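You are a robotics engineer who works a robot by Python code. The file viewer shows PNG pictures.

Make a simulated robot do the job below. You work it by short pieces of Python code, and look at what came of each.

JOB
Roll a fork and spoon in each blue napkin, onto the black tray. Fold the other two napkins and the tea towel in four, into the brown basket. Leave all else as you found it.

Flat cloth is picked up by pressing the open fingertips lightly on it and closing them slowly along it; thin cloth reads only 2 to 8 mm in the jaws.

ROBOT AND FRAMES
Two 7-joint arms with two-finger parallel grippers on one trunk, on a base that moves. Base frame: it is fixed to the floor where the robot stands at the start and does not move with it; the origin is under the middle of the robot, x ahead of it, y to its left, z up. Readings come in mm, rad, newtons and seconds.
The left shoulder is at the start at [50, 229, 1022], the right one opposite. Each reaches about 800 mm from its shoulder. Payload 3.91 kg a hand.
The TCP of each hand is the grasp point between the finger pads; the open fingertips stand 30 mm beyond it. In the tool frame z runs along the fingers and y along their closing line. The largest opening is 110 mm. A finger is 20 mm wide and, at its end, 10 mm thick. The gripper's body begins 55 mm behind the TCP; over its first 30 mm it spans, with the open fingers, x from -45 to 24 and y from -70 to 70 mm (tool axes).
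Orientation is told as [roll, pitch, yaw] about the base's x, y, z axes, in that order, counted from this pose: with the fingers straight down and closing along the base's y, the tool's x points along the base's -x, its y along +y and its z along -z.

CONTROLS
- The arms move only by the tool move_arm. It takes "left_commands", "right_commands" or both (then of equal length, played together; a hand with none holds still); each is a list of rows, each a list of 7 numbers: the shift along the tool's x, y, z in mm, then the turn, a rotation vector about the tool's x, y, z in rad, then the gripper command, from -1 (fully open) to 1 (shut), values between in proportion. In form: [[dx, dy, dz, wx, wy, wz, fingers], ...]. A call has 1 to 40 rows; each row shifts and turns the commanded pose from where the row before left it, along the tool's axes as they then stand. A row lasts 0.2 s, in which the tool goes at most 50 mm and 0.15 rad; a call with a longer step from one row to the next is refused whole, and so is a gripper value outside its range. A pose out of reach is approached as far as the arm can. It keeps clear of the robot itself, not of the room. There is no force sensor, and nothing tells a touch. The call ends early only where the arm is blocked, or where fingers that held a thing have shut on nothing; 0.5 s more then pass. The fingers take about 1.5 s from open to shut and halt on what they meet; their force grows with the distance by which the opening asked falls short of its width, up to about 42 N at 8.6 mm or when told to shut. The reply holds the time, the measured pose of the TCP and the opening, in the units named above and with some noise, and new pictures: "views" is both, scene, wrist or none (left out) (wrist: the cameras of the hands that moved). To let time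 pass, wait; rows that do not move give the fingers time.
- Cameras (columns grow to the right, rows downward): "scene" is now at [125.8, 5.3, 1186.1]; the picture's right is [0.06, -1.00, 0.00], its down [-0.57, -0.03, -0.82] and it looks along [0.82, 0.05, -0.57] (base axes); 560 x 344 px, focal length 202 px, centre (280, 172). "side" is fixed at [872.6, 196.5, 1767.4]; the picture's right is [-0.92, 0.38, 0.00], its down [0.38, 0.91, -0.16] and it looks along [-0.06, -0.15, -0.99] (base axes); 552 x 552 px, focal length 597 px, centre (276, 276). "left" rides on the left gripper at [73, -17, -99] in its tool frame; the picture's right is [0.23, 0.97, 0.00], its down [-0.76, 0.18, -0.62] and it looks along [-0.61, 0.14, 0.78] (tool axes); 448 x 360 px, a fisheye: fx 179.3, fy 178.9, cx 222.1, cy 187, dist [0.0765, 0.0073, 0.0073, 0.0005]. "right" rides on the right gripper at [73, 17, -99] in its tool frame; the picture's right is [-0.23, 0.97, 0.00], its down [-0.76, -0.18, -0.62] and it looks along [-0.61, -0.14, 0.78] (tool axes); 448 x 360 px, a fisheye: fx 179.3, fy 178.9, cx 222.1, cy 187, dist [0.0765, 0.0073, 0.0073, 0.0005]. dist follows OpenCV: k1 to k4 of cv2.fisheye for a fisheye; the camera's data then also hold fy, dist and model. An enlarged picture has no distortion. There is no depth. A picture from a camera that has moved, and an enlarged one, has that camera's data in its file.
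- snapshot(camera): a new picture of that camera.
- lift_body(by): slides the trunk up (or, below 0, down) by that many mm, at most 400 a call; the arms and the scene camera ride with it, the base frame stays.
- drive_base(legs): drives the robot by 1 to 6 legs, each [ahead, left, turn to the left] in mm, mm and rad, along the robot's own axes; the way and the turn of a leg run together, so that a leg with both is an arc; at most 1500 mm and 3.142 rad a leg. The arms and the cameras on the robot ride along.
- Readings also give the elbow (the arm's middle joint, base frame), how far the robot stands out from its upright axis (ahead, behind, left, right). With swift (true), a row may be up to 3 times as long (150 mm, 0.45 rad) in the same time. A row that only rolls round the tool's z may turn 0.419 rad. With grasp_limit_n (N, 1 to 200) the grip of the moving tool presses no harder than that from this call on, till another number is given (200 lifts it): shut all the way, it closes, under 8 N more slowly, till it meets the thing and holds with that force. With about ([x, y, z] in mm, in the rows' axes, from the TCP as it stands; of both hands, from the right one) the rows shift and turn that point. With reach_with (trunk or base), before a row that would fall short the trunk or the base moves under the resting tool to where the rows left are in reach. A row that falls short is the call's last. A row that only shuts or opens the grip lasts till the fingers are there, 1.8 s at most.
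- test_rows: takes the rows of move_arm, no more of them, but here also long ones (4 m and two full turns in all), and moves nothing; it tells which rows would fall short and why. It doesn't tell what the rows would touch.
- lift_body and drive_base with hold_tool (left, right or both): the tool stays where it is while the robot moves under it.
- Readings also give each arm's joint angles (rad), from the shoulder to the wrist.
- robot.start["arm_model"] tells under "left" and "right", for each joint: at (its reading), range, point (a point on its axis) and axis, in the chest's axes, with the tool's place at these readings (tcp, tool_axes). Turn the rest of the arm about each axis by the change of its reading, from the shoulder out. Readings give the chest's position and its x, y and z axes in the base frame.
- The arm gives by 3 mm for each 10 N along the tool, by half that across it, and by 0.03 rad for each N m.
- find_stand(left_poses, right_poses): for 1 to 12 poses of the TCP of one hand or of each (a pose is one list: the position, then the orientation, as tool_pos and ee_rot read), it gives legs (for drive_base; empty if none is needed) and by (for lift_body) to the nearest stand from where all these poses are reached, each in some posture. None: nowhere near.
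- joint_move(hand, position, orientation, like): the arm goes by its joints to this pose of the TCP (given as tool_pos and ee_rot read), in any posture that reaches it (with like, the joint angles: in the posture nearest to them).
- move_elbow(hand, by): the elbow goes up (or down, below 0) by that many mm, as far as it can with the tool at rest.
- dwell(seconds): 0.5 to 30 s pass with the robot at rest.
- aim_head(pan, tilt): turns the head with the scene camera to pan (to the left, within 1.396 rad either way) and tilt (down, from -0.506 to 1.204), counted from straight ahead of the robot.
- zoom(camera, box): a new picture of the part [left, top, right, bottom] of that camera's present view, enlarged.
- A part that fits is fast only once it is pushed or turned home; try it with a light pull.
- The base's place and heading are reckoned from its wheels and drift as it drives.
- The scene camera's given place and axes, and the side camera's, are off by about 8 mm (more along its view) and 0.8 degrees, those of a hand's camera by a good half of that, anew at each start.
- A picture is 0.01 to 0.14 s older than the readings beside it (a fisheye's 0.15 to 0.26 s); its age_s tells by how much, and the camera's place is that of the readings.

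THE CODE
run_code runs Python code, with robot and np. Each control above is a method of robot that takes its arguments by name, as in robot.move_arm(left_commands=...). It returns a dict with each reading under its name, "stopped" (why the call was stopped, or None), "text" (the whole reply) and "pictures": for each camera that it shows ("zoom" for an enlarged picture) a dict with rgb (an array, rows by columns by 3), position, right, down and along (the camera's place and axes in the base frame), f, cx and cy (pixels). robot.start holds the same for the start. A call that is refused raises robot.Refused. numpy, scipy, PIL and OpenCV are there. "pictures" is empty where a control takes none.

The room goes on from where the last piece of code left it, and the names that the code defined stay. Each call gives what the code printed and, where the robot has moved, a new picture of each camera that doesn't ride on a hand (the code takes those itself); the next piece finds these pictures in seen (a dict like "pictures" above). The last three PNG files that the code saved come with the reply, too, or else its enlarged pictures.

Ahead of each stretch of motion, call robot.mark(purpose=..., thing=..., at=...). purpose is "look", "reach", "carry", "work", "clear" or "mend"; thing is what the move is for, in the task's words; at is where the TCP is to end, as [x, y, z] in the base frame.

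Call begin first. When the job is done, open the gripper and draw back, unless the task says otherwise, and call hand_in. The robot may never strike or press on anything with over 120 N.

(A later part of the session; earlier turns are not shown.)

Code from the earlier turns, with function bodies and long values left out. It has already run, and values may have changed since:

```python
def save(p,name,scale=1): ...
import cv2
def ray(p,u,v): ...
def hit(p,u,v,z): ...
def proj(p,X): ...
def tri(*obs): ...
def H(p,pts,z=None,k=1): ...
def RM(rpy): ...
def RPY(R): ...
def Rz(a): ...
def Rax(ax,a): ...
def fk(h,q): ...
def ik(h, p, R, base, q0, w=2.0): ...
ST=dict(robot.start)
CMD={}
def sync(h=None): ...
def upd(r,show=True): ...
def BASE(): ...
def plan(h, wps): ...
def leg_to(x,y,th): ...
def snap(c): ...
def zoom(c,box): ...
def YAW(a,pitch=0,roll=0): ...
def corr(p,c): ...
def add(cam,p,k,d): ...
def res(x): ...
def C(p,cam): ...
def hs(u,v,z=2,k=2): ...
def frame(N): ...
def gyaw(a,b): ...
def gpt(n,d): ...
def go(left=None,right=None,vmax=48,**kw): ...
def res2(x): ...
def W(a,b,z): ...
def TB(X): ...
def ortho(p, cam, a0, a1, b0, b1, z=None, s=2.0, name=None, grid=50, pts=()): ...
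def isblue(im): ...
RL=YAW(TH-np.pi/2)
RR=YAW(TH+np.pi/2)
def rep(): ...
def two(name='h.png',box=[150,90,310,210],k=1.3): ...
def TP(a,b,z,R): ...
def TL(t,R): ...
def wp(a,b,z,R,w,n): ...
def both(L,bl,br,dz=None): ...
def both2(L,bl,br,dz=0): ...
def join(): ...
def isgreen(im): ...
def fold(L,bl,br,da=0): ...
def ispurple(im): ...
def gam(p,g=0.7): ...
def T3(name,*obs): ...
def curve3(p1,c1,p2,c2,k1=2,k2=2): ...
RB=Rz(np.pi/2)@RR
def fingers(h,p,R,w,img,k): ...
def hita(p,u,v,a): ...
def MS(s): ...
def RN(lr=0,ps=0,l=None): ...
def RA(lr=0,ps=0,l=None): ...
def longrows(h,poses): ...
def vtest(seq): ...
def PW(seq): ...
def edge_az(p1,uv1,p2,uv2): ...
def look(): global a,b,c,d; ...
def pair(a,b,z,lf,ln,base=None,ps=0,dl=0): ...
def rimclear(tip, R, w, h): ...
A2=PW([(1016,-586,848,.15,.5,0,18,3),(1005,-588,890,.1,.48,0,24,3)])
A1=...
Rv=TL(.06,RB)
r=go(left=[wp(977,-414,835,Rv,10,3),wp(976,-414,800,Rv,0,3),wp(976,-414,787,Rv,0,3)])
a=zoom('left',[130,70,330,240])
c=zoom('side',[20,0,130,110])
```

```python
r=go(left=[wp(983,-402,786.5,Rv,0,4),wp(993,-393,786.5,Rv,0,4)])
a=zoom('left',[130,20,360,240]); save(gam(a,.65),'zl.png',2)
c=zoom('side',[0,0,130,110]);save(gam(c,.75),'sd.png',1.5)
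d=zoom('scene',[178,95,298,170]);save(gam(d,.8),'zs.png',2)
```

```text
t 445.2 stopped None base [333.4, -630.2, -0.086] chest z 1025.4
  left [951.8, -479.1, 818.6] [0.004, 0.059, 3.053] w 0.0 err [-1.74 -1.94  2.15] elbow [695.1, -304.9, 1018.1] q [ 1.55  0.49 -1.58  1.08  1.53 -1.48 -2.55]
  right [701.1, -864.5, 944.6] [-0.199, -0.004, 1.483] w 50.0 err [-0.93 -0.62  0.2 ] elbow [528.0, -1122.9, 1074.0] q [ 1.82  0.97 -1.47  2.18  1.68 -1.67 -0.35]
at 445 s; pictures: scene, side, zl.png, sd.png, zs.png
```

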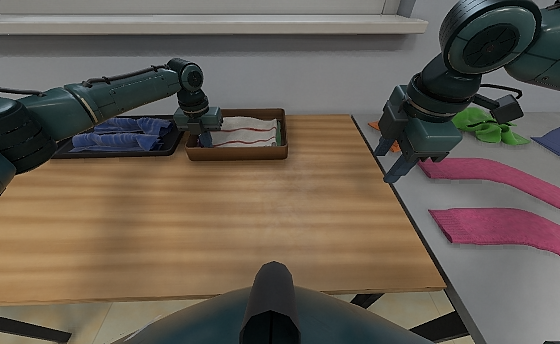

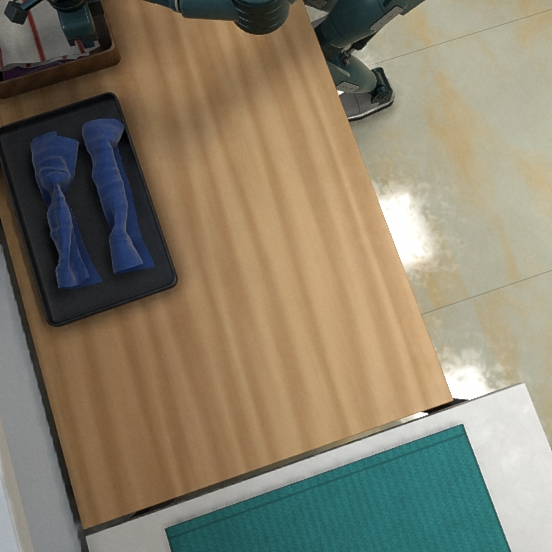

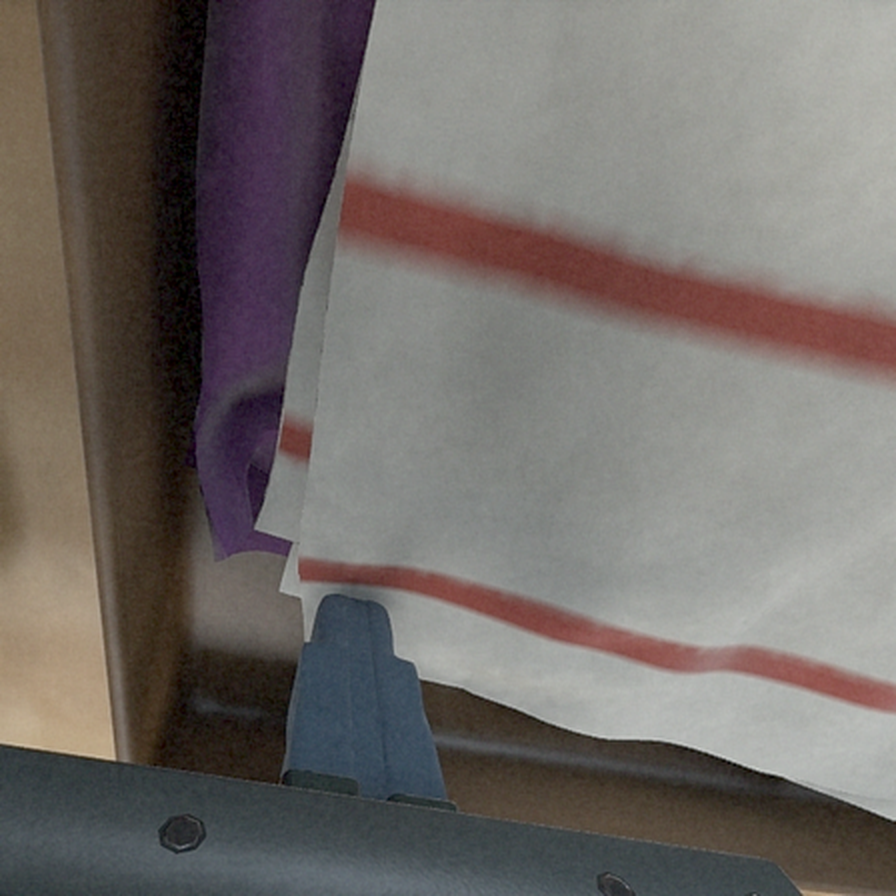

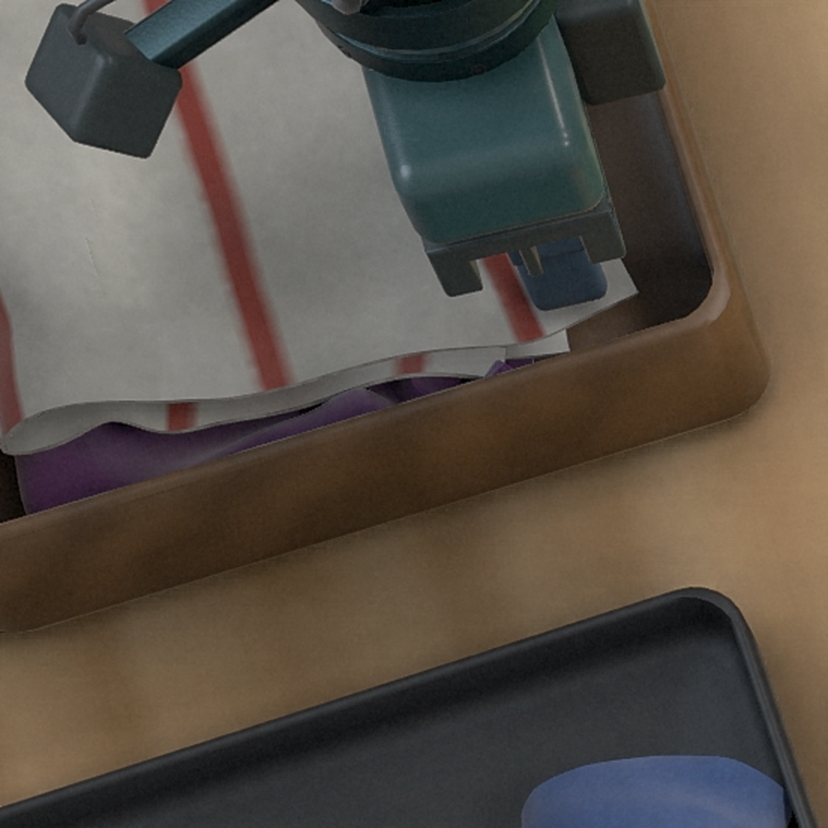

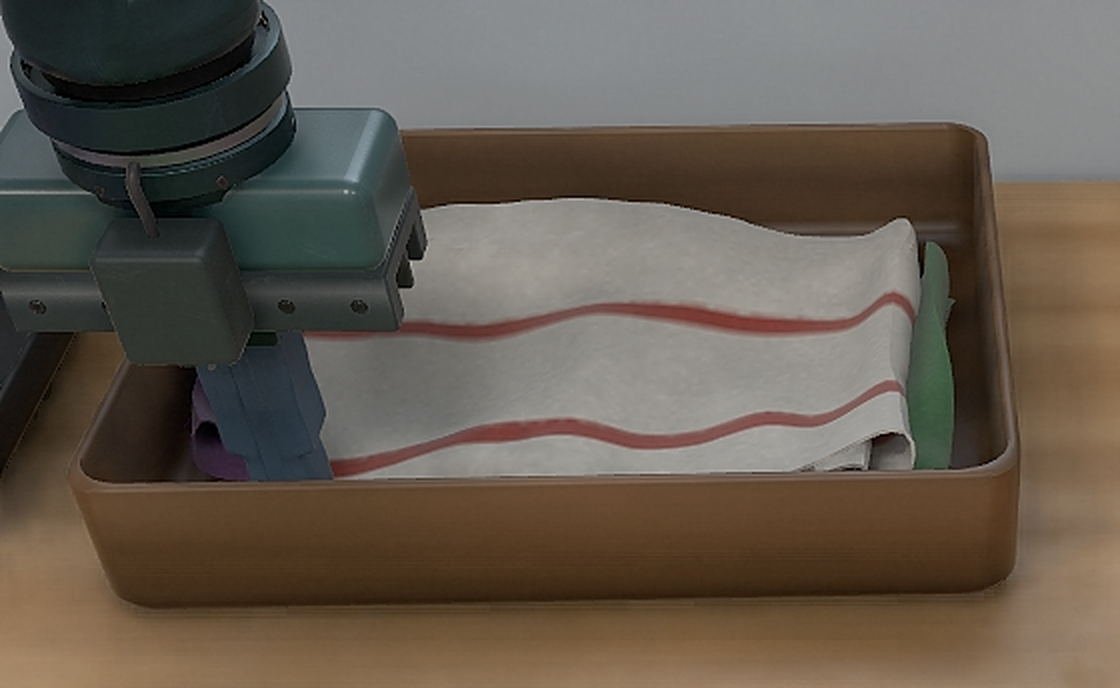

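```python
robot.mark(purpose='clear',thing='tea towel',at=[float(x) for x in TP(965,-400,895,TL(.1,RB))])
r=go(left=[wp(992,-394,820,Rv,0,3),wp(965,-400,895,TL(.1,RB),50,4)],show=False)
a=zoom('left',[130,10,400,220]); save(gam(a,.7),'zl.png',2.2)
ortho(a,'left',930,1180,-640,-330,z=808,s=3.4,name='o.png',grid=20)
d=zoom('scene',[178,95,298,170]);c=zoom('side',[0,0,130,110])
save({'rgb':np.hstack([gam(d,.8)['rgb'],cv2.resize(gam(c,.75)['rgb'],(344,344))])},'zs.png',1.8)
```

```text
at 447 s; pictures: scene, side, zl.png, o.png, zs.png
```

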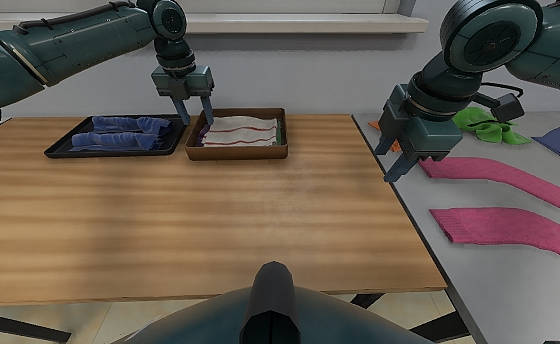

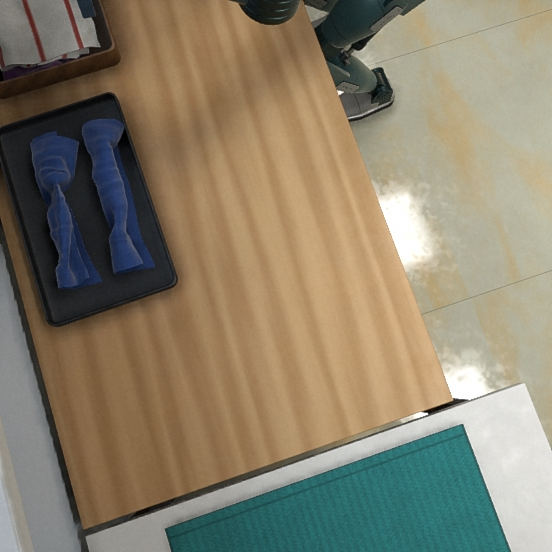

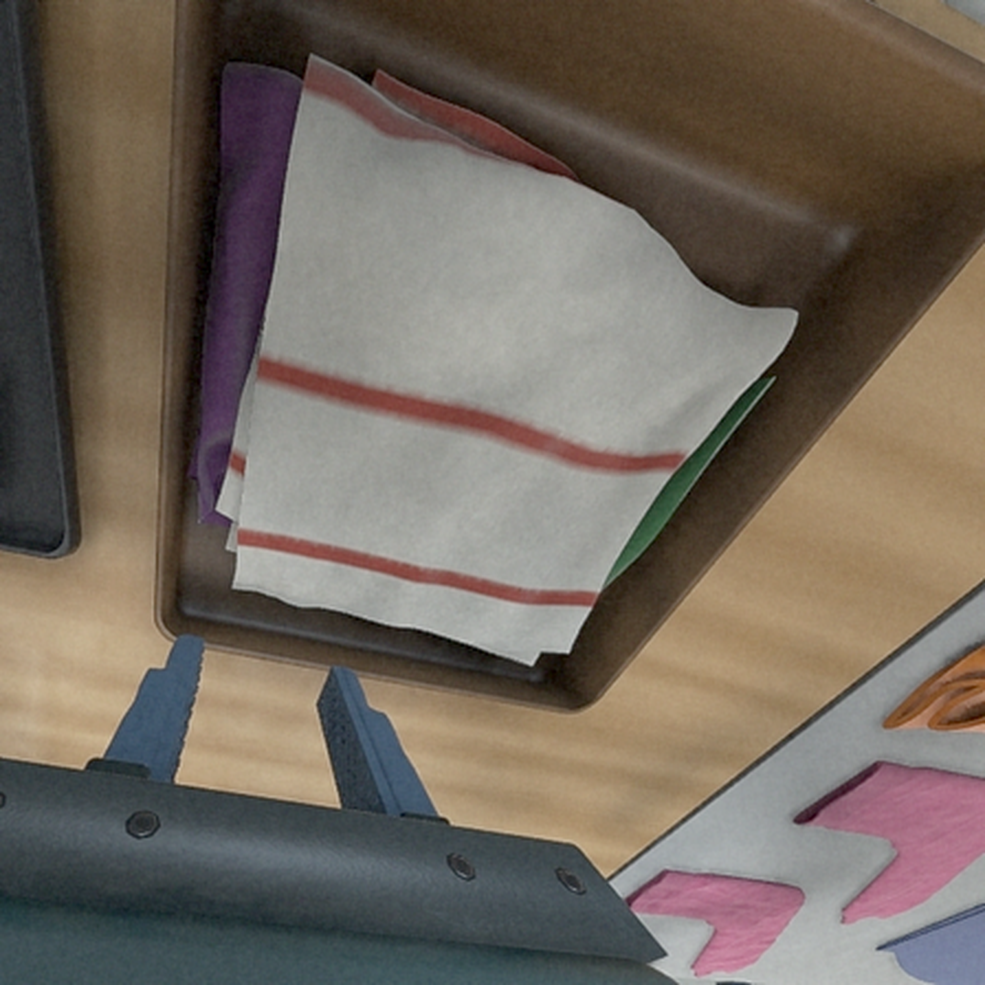

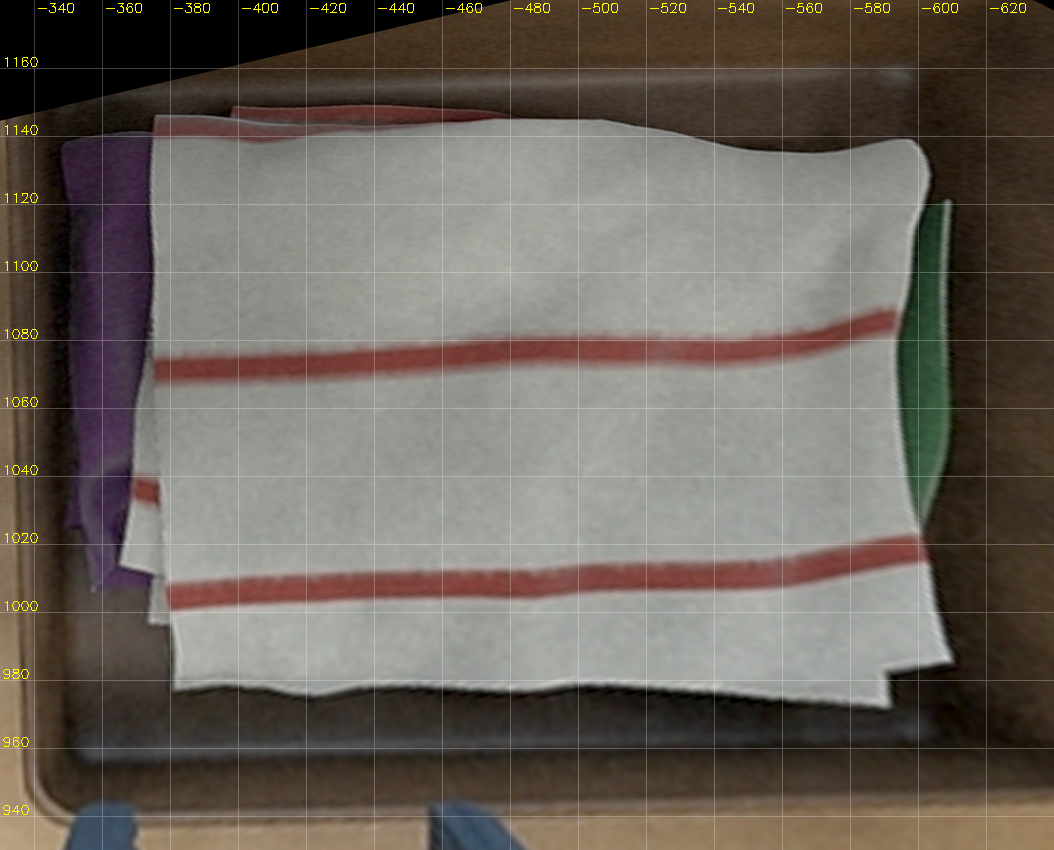

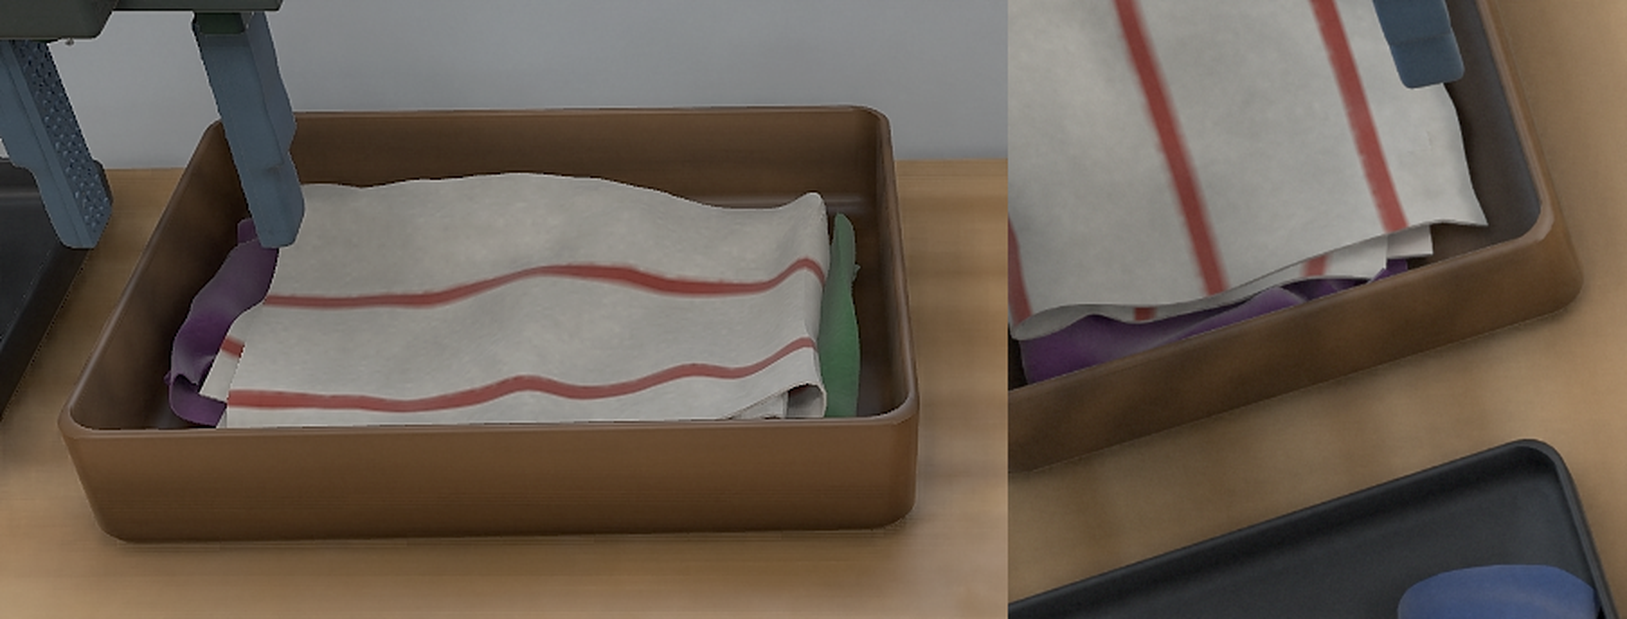

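```python
robot.mark(purpose='clear',thing='tea towel',at=[float(x) for x in W(760,-380,950)])
A1=dict(left=[wp(900,-392,915,Rz(.35)@TL(.1,RB),75,4),(W(760,-380,950),RL,110,9)],right=[(None,None,75,4),wp(765,-810,920,TL(.1,RR),110,9)])
r=go(**A1)
d=zoom('scene',[30,85,310,185]);save(gam(d,.85),'zs.png',2.6)
c=zoom('side',[0,0,200,340]);save(gam(c,.75),'sd.png',1.8)
e=zoom('scene',[340,90,560,260]);save(gam(e,.9),'a.png',1.6)
```

```text
t 450.3 stopped None base [333.4, -630.2, -0.086] chest z 1024.4
  left [723.6, -445.4, 949.8] [-0.002, -0.002, -1.654] w 110.2 err [-0.73 -1.16 -0.2 ] elbow [602.1, -176.9, 1081.0] q [ 1.87  0.98 -1.52  2.08  1.87 -1.75 -0.44]
  right [688.9, -873.1, 950.0] [-0.101, 0.0, 1.485] w 109.5 err [-0.28 -0.3   0.15] elbow [523.0, -1126.0, 1074.0] q [ 1.83  0.98 -1.45  2.14  1.78 -1.73 -0.39]
at 450 s; pictures: scene, side, zs.png, sd.png, a.png
```

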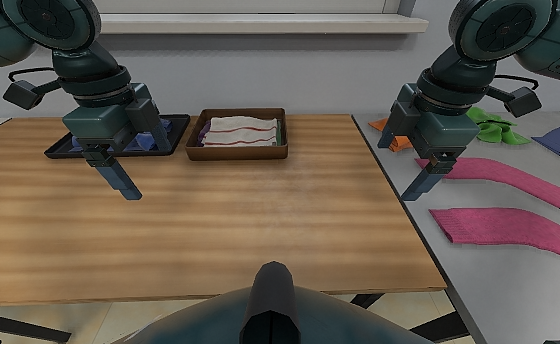

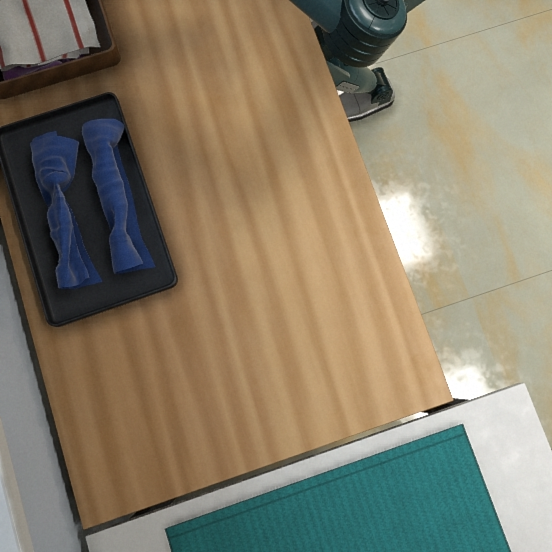

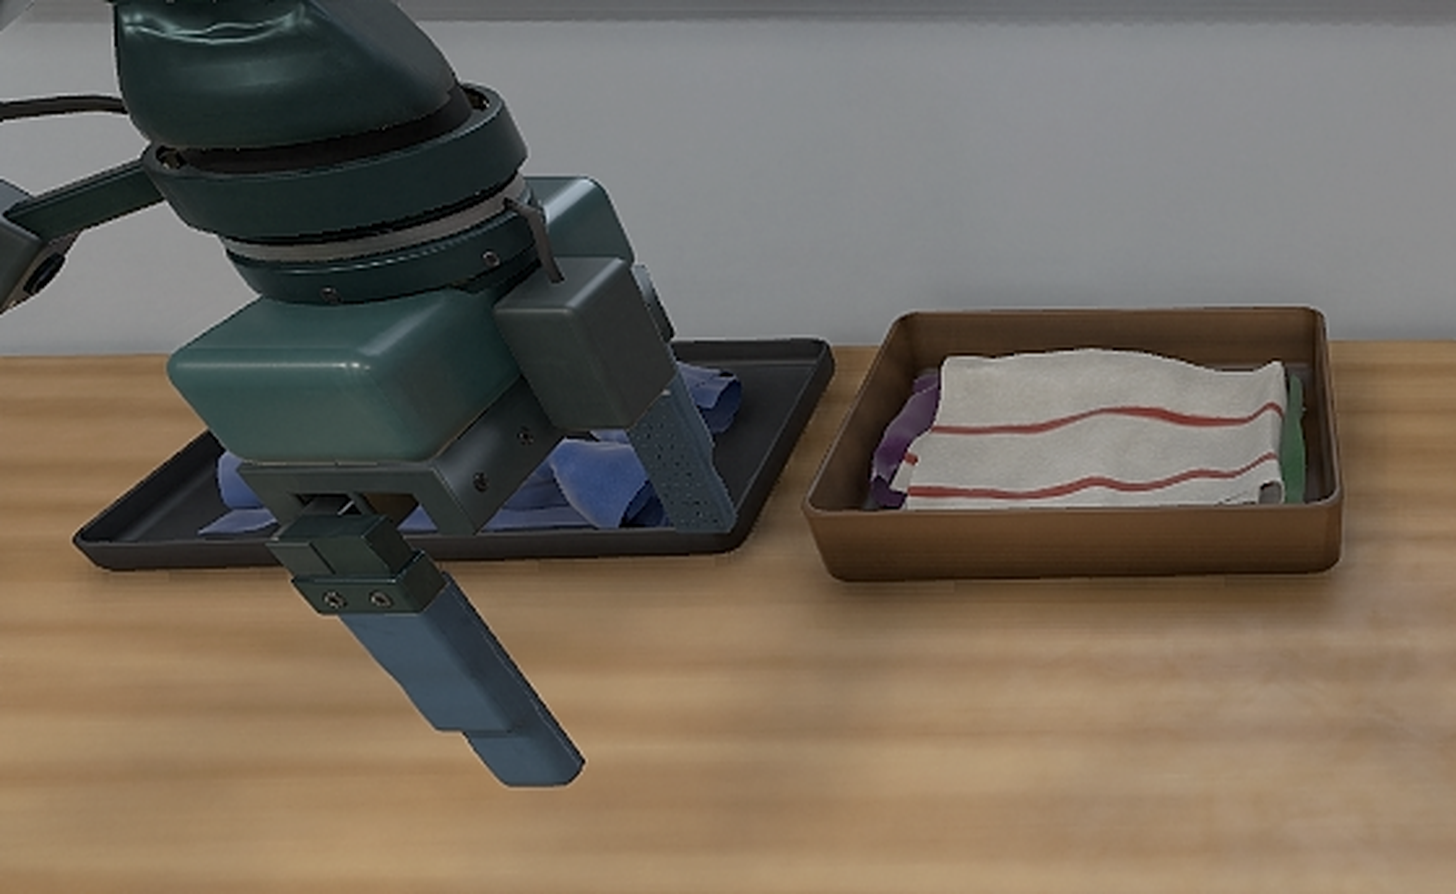

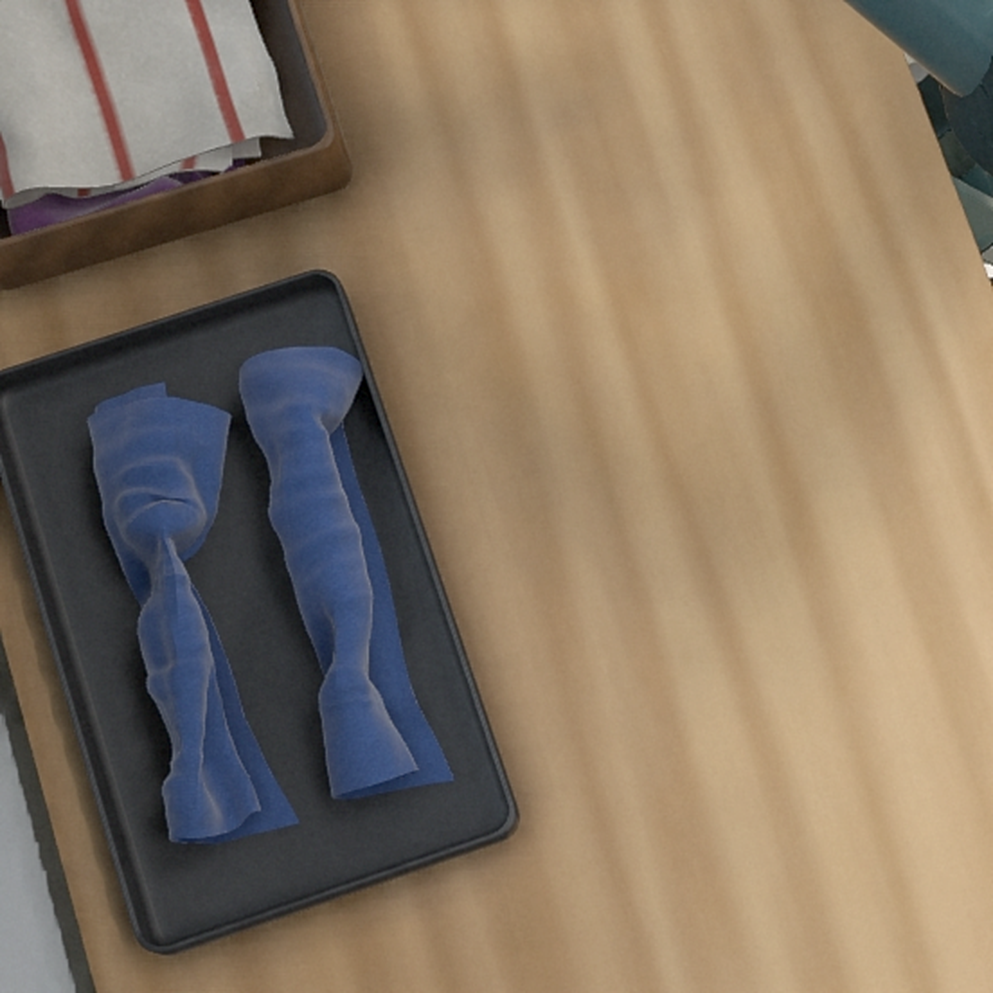

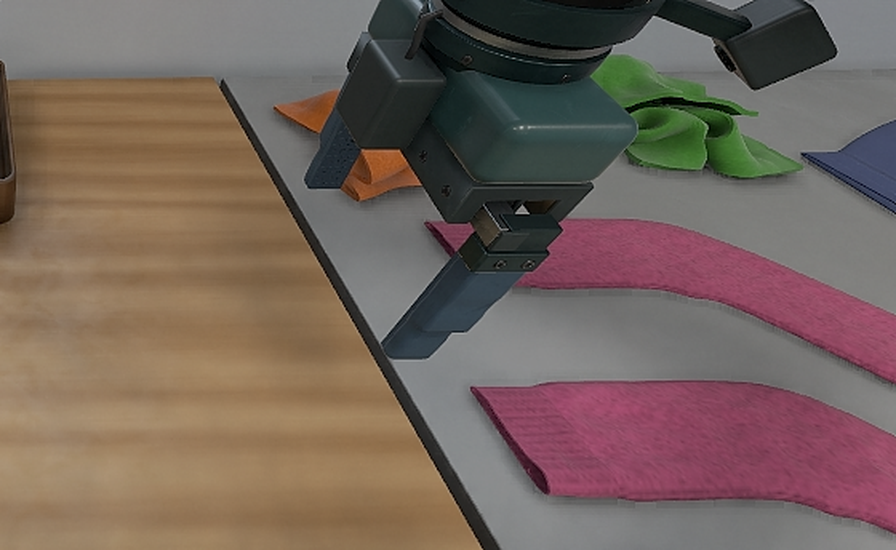

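Request:
hand_in()

```text
Handed in.
```

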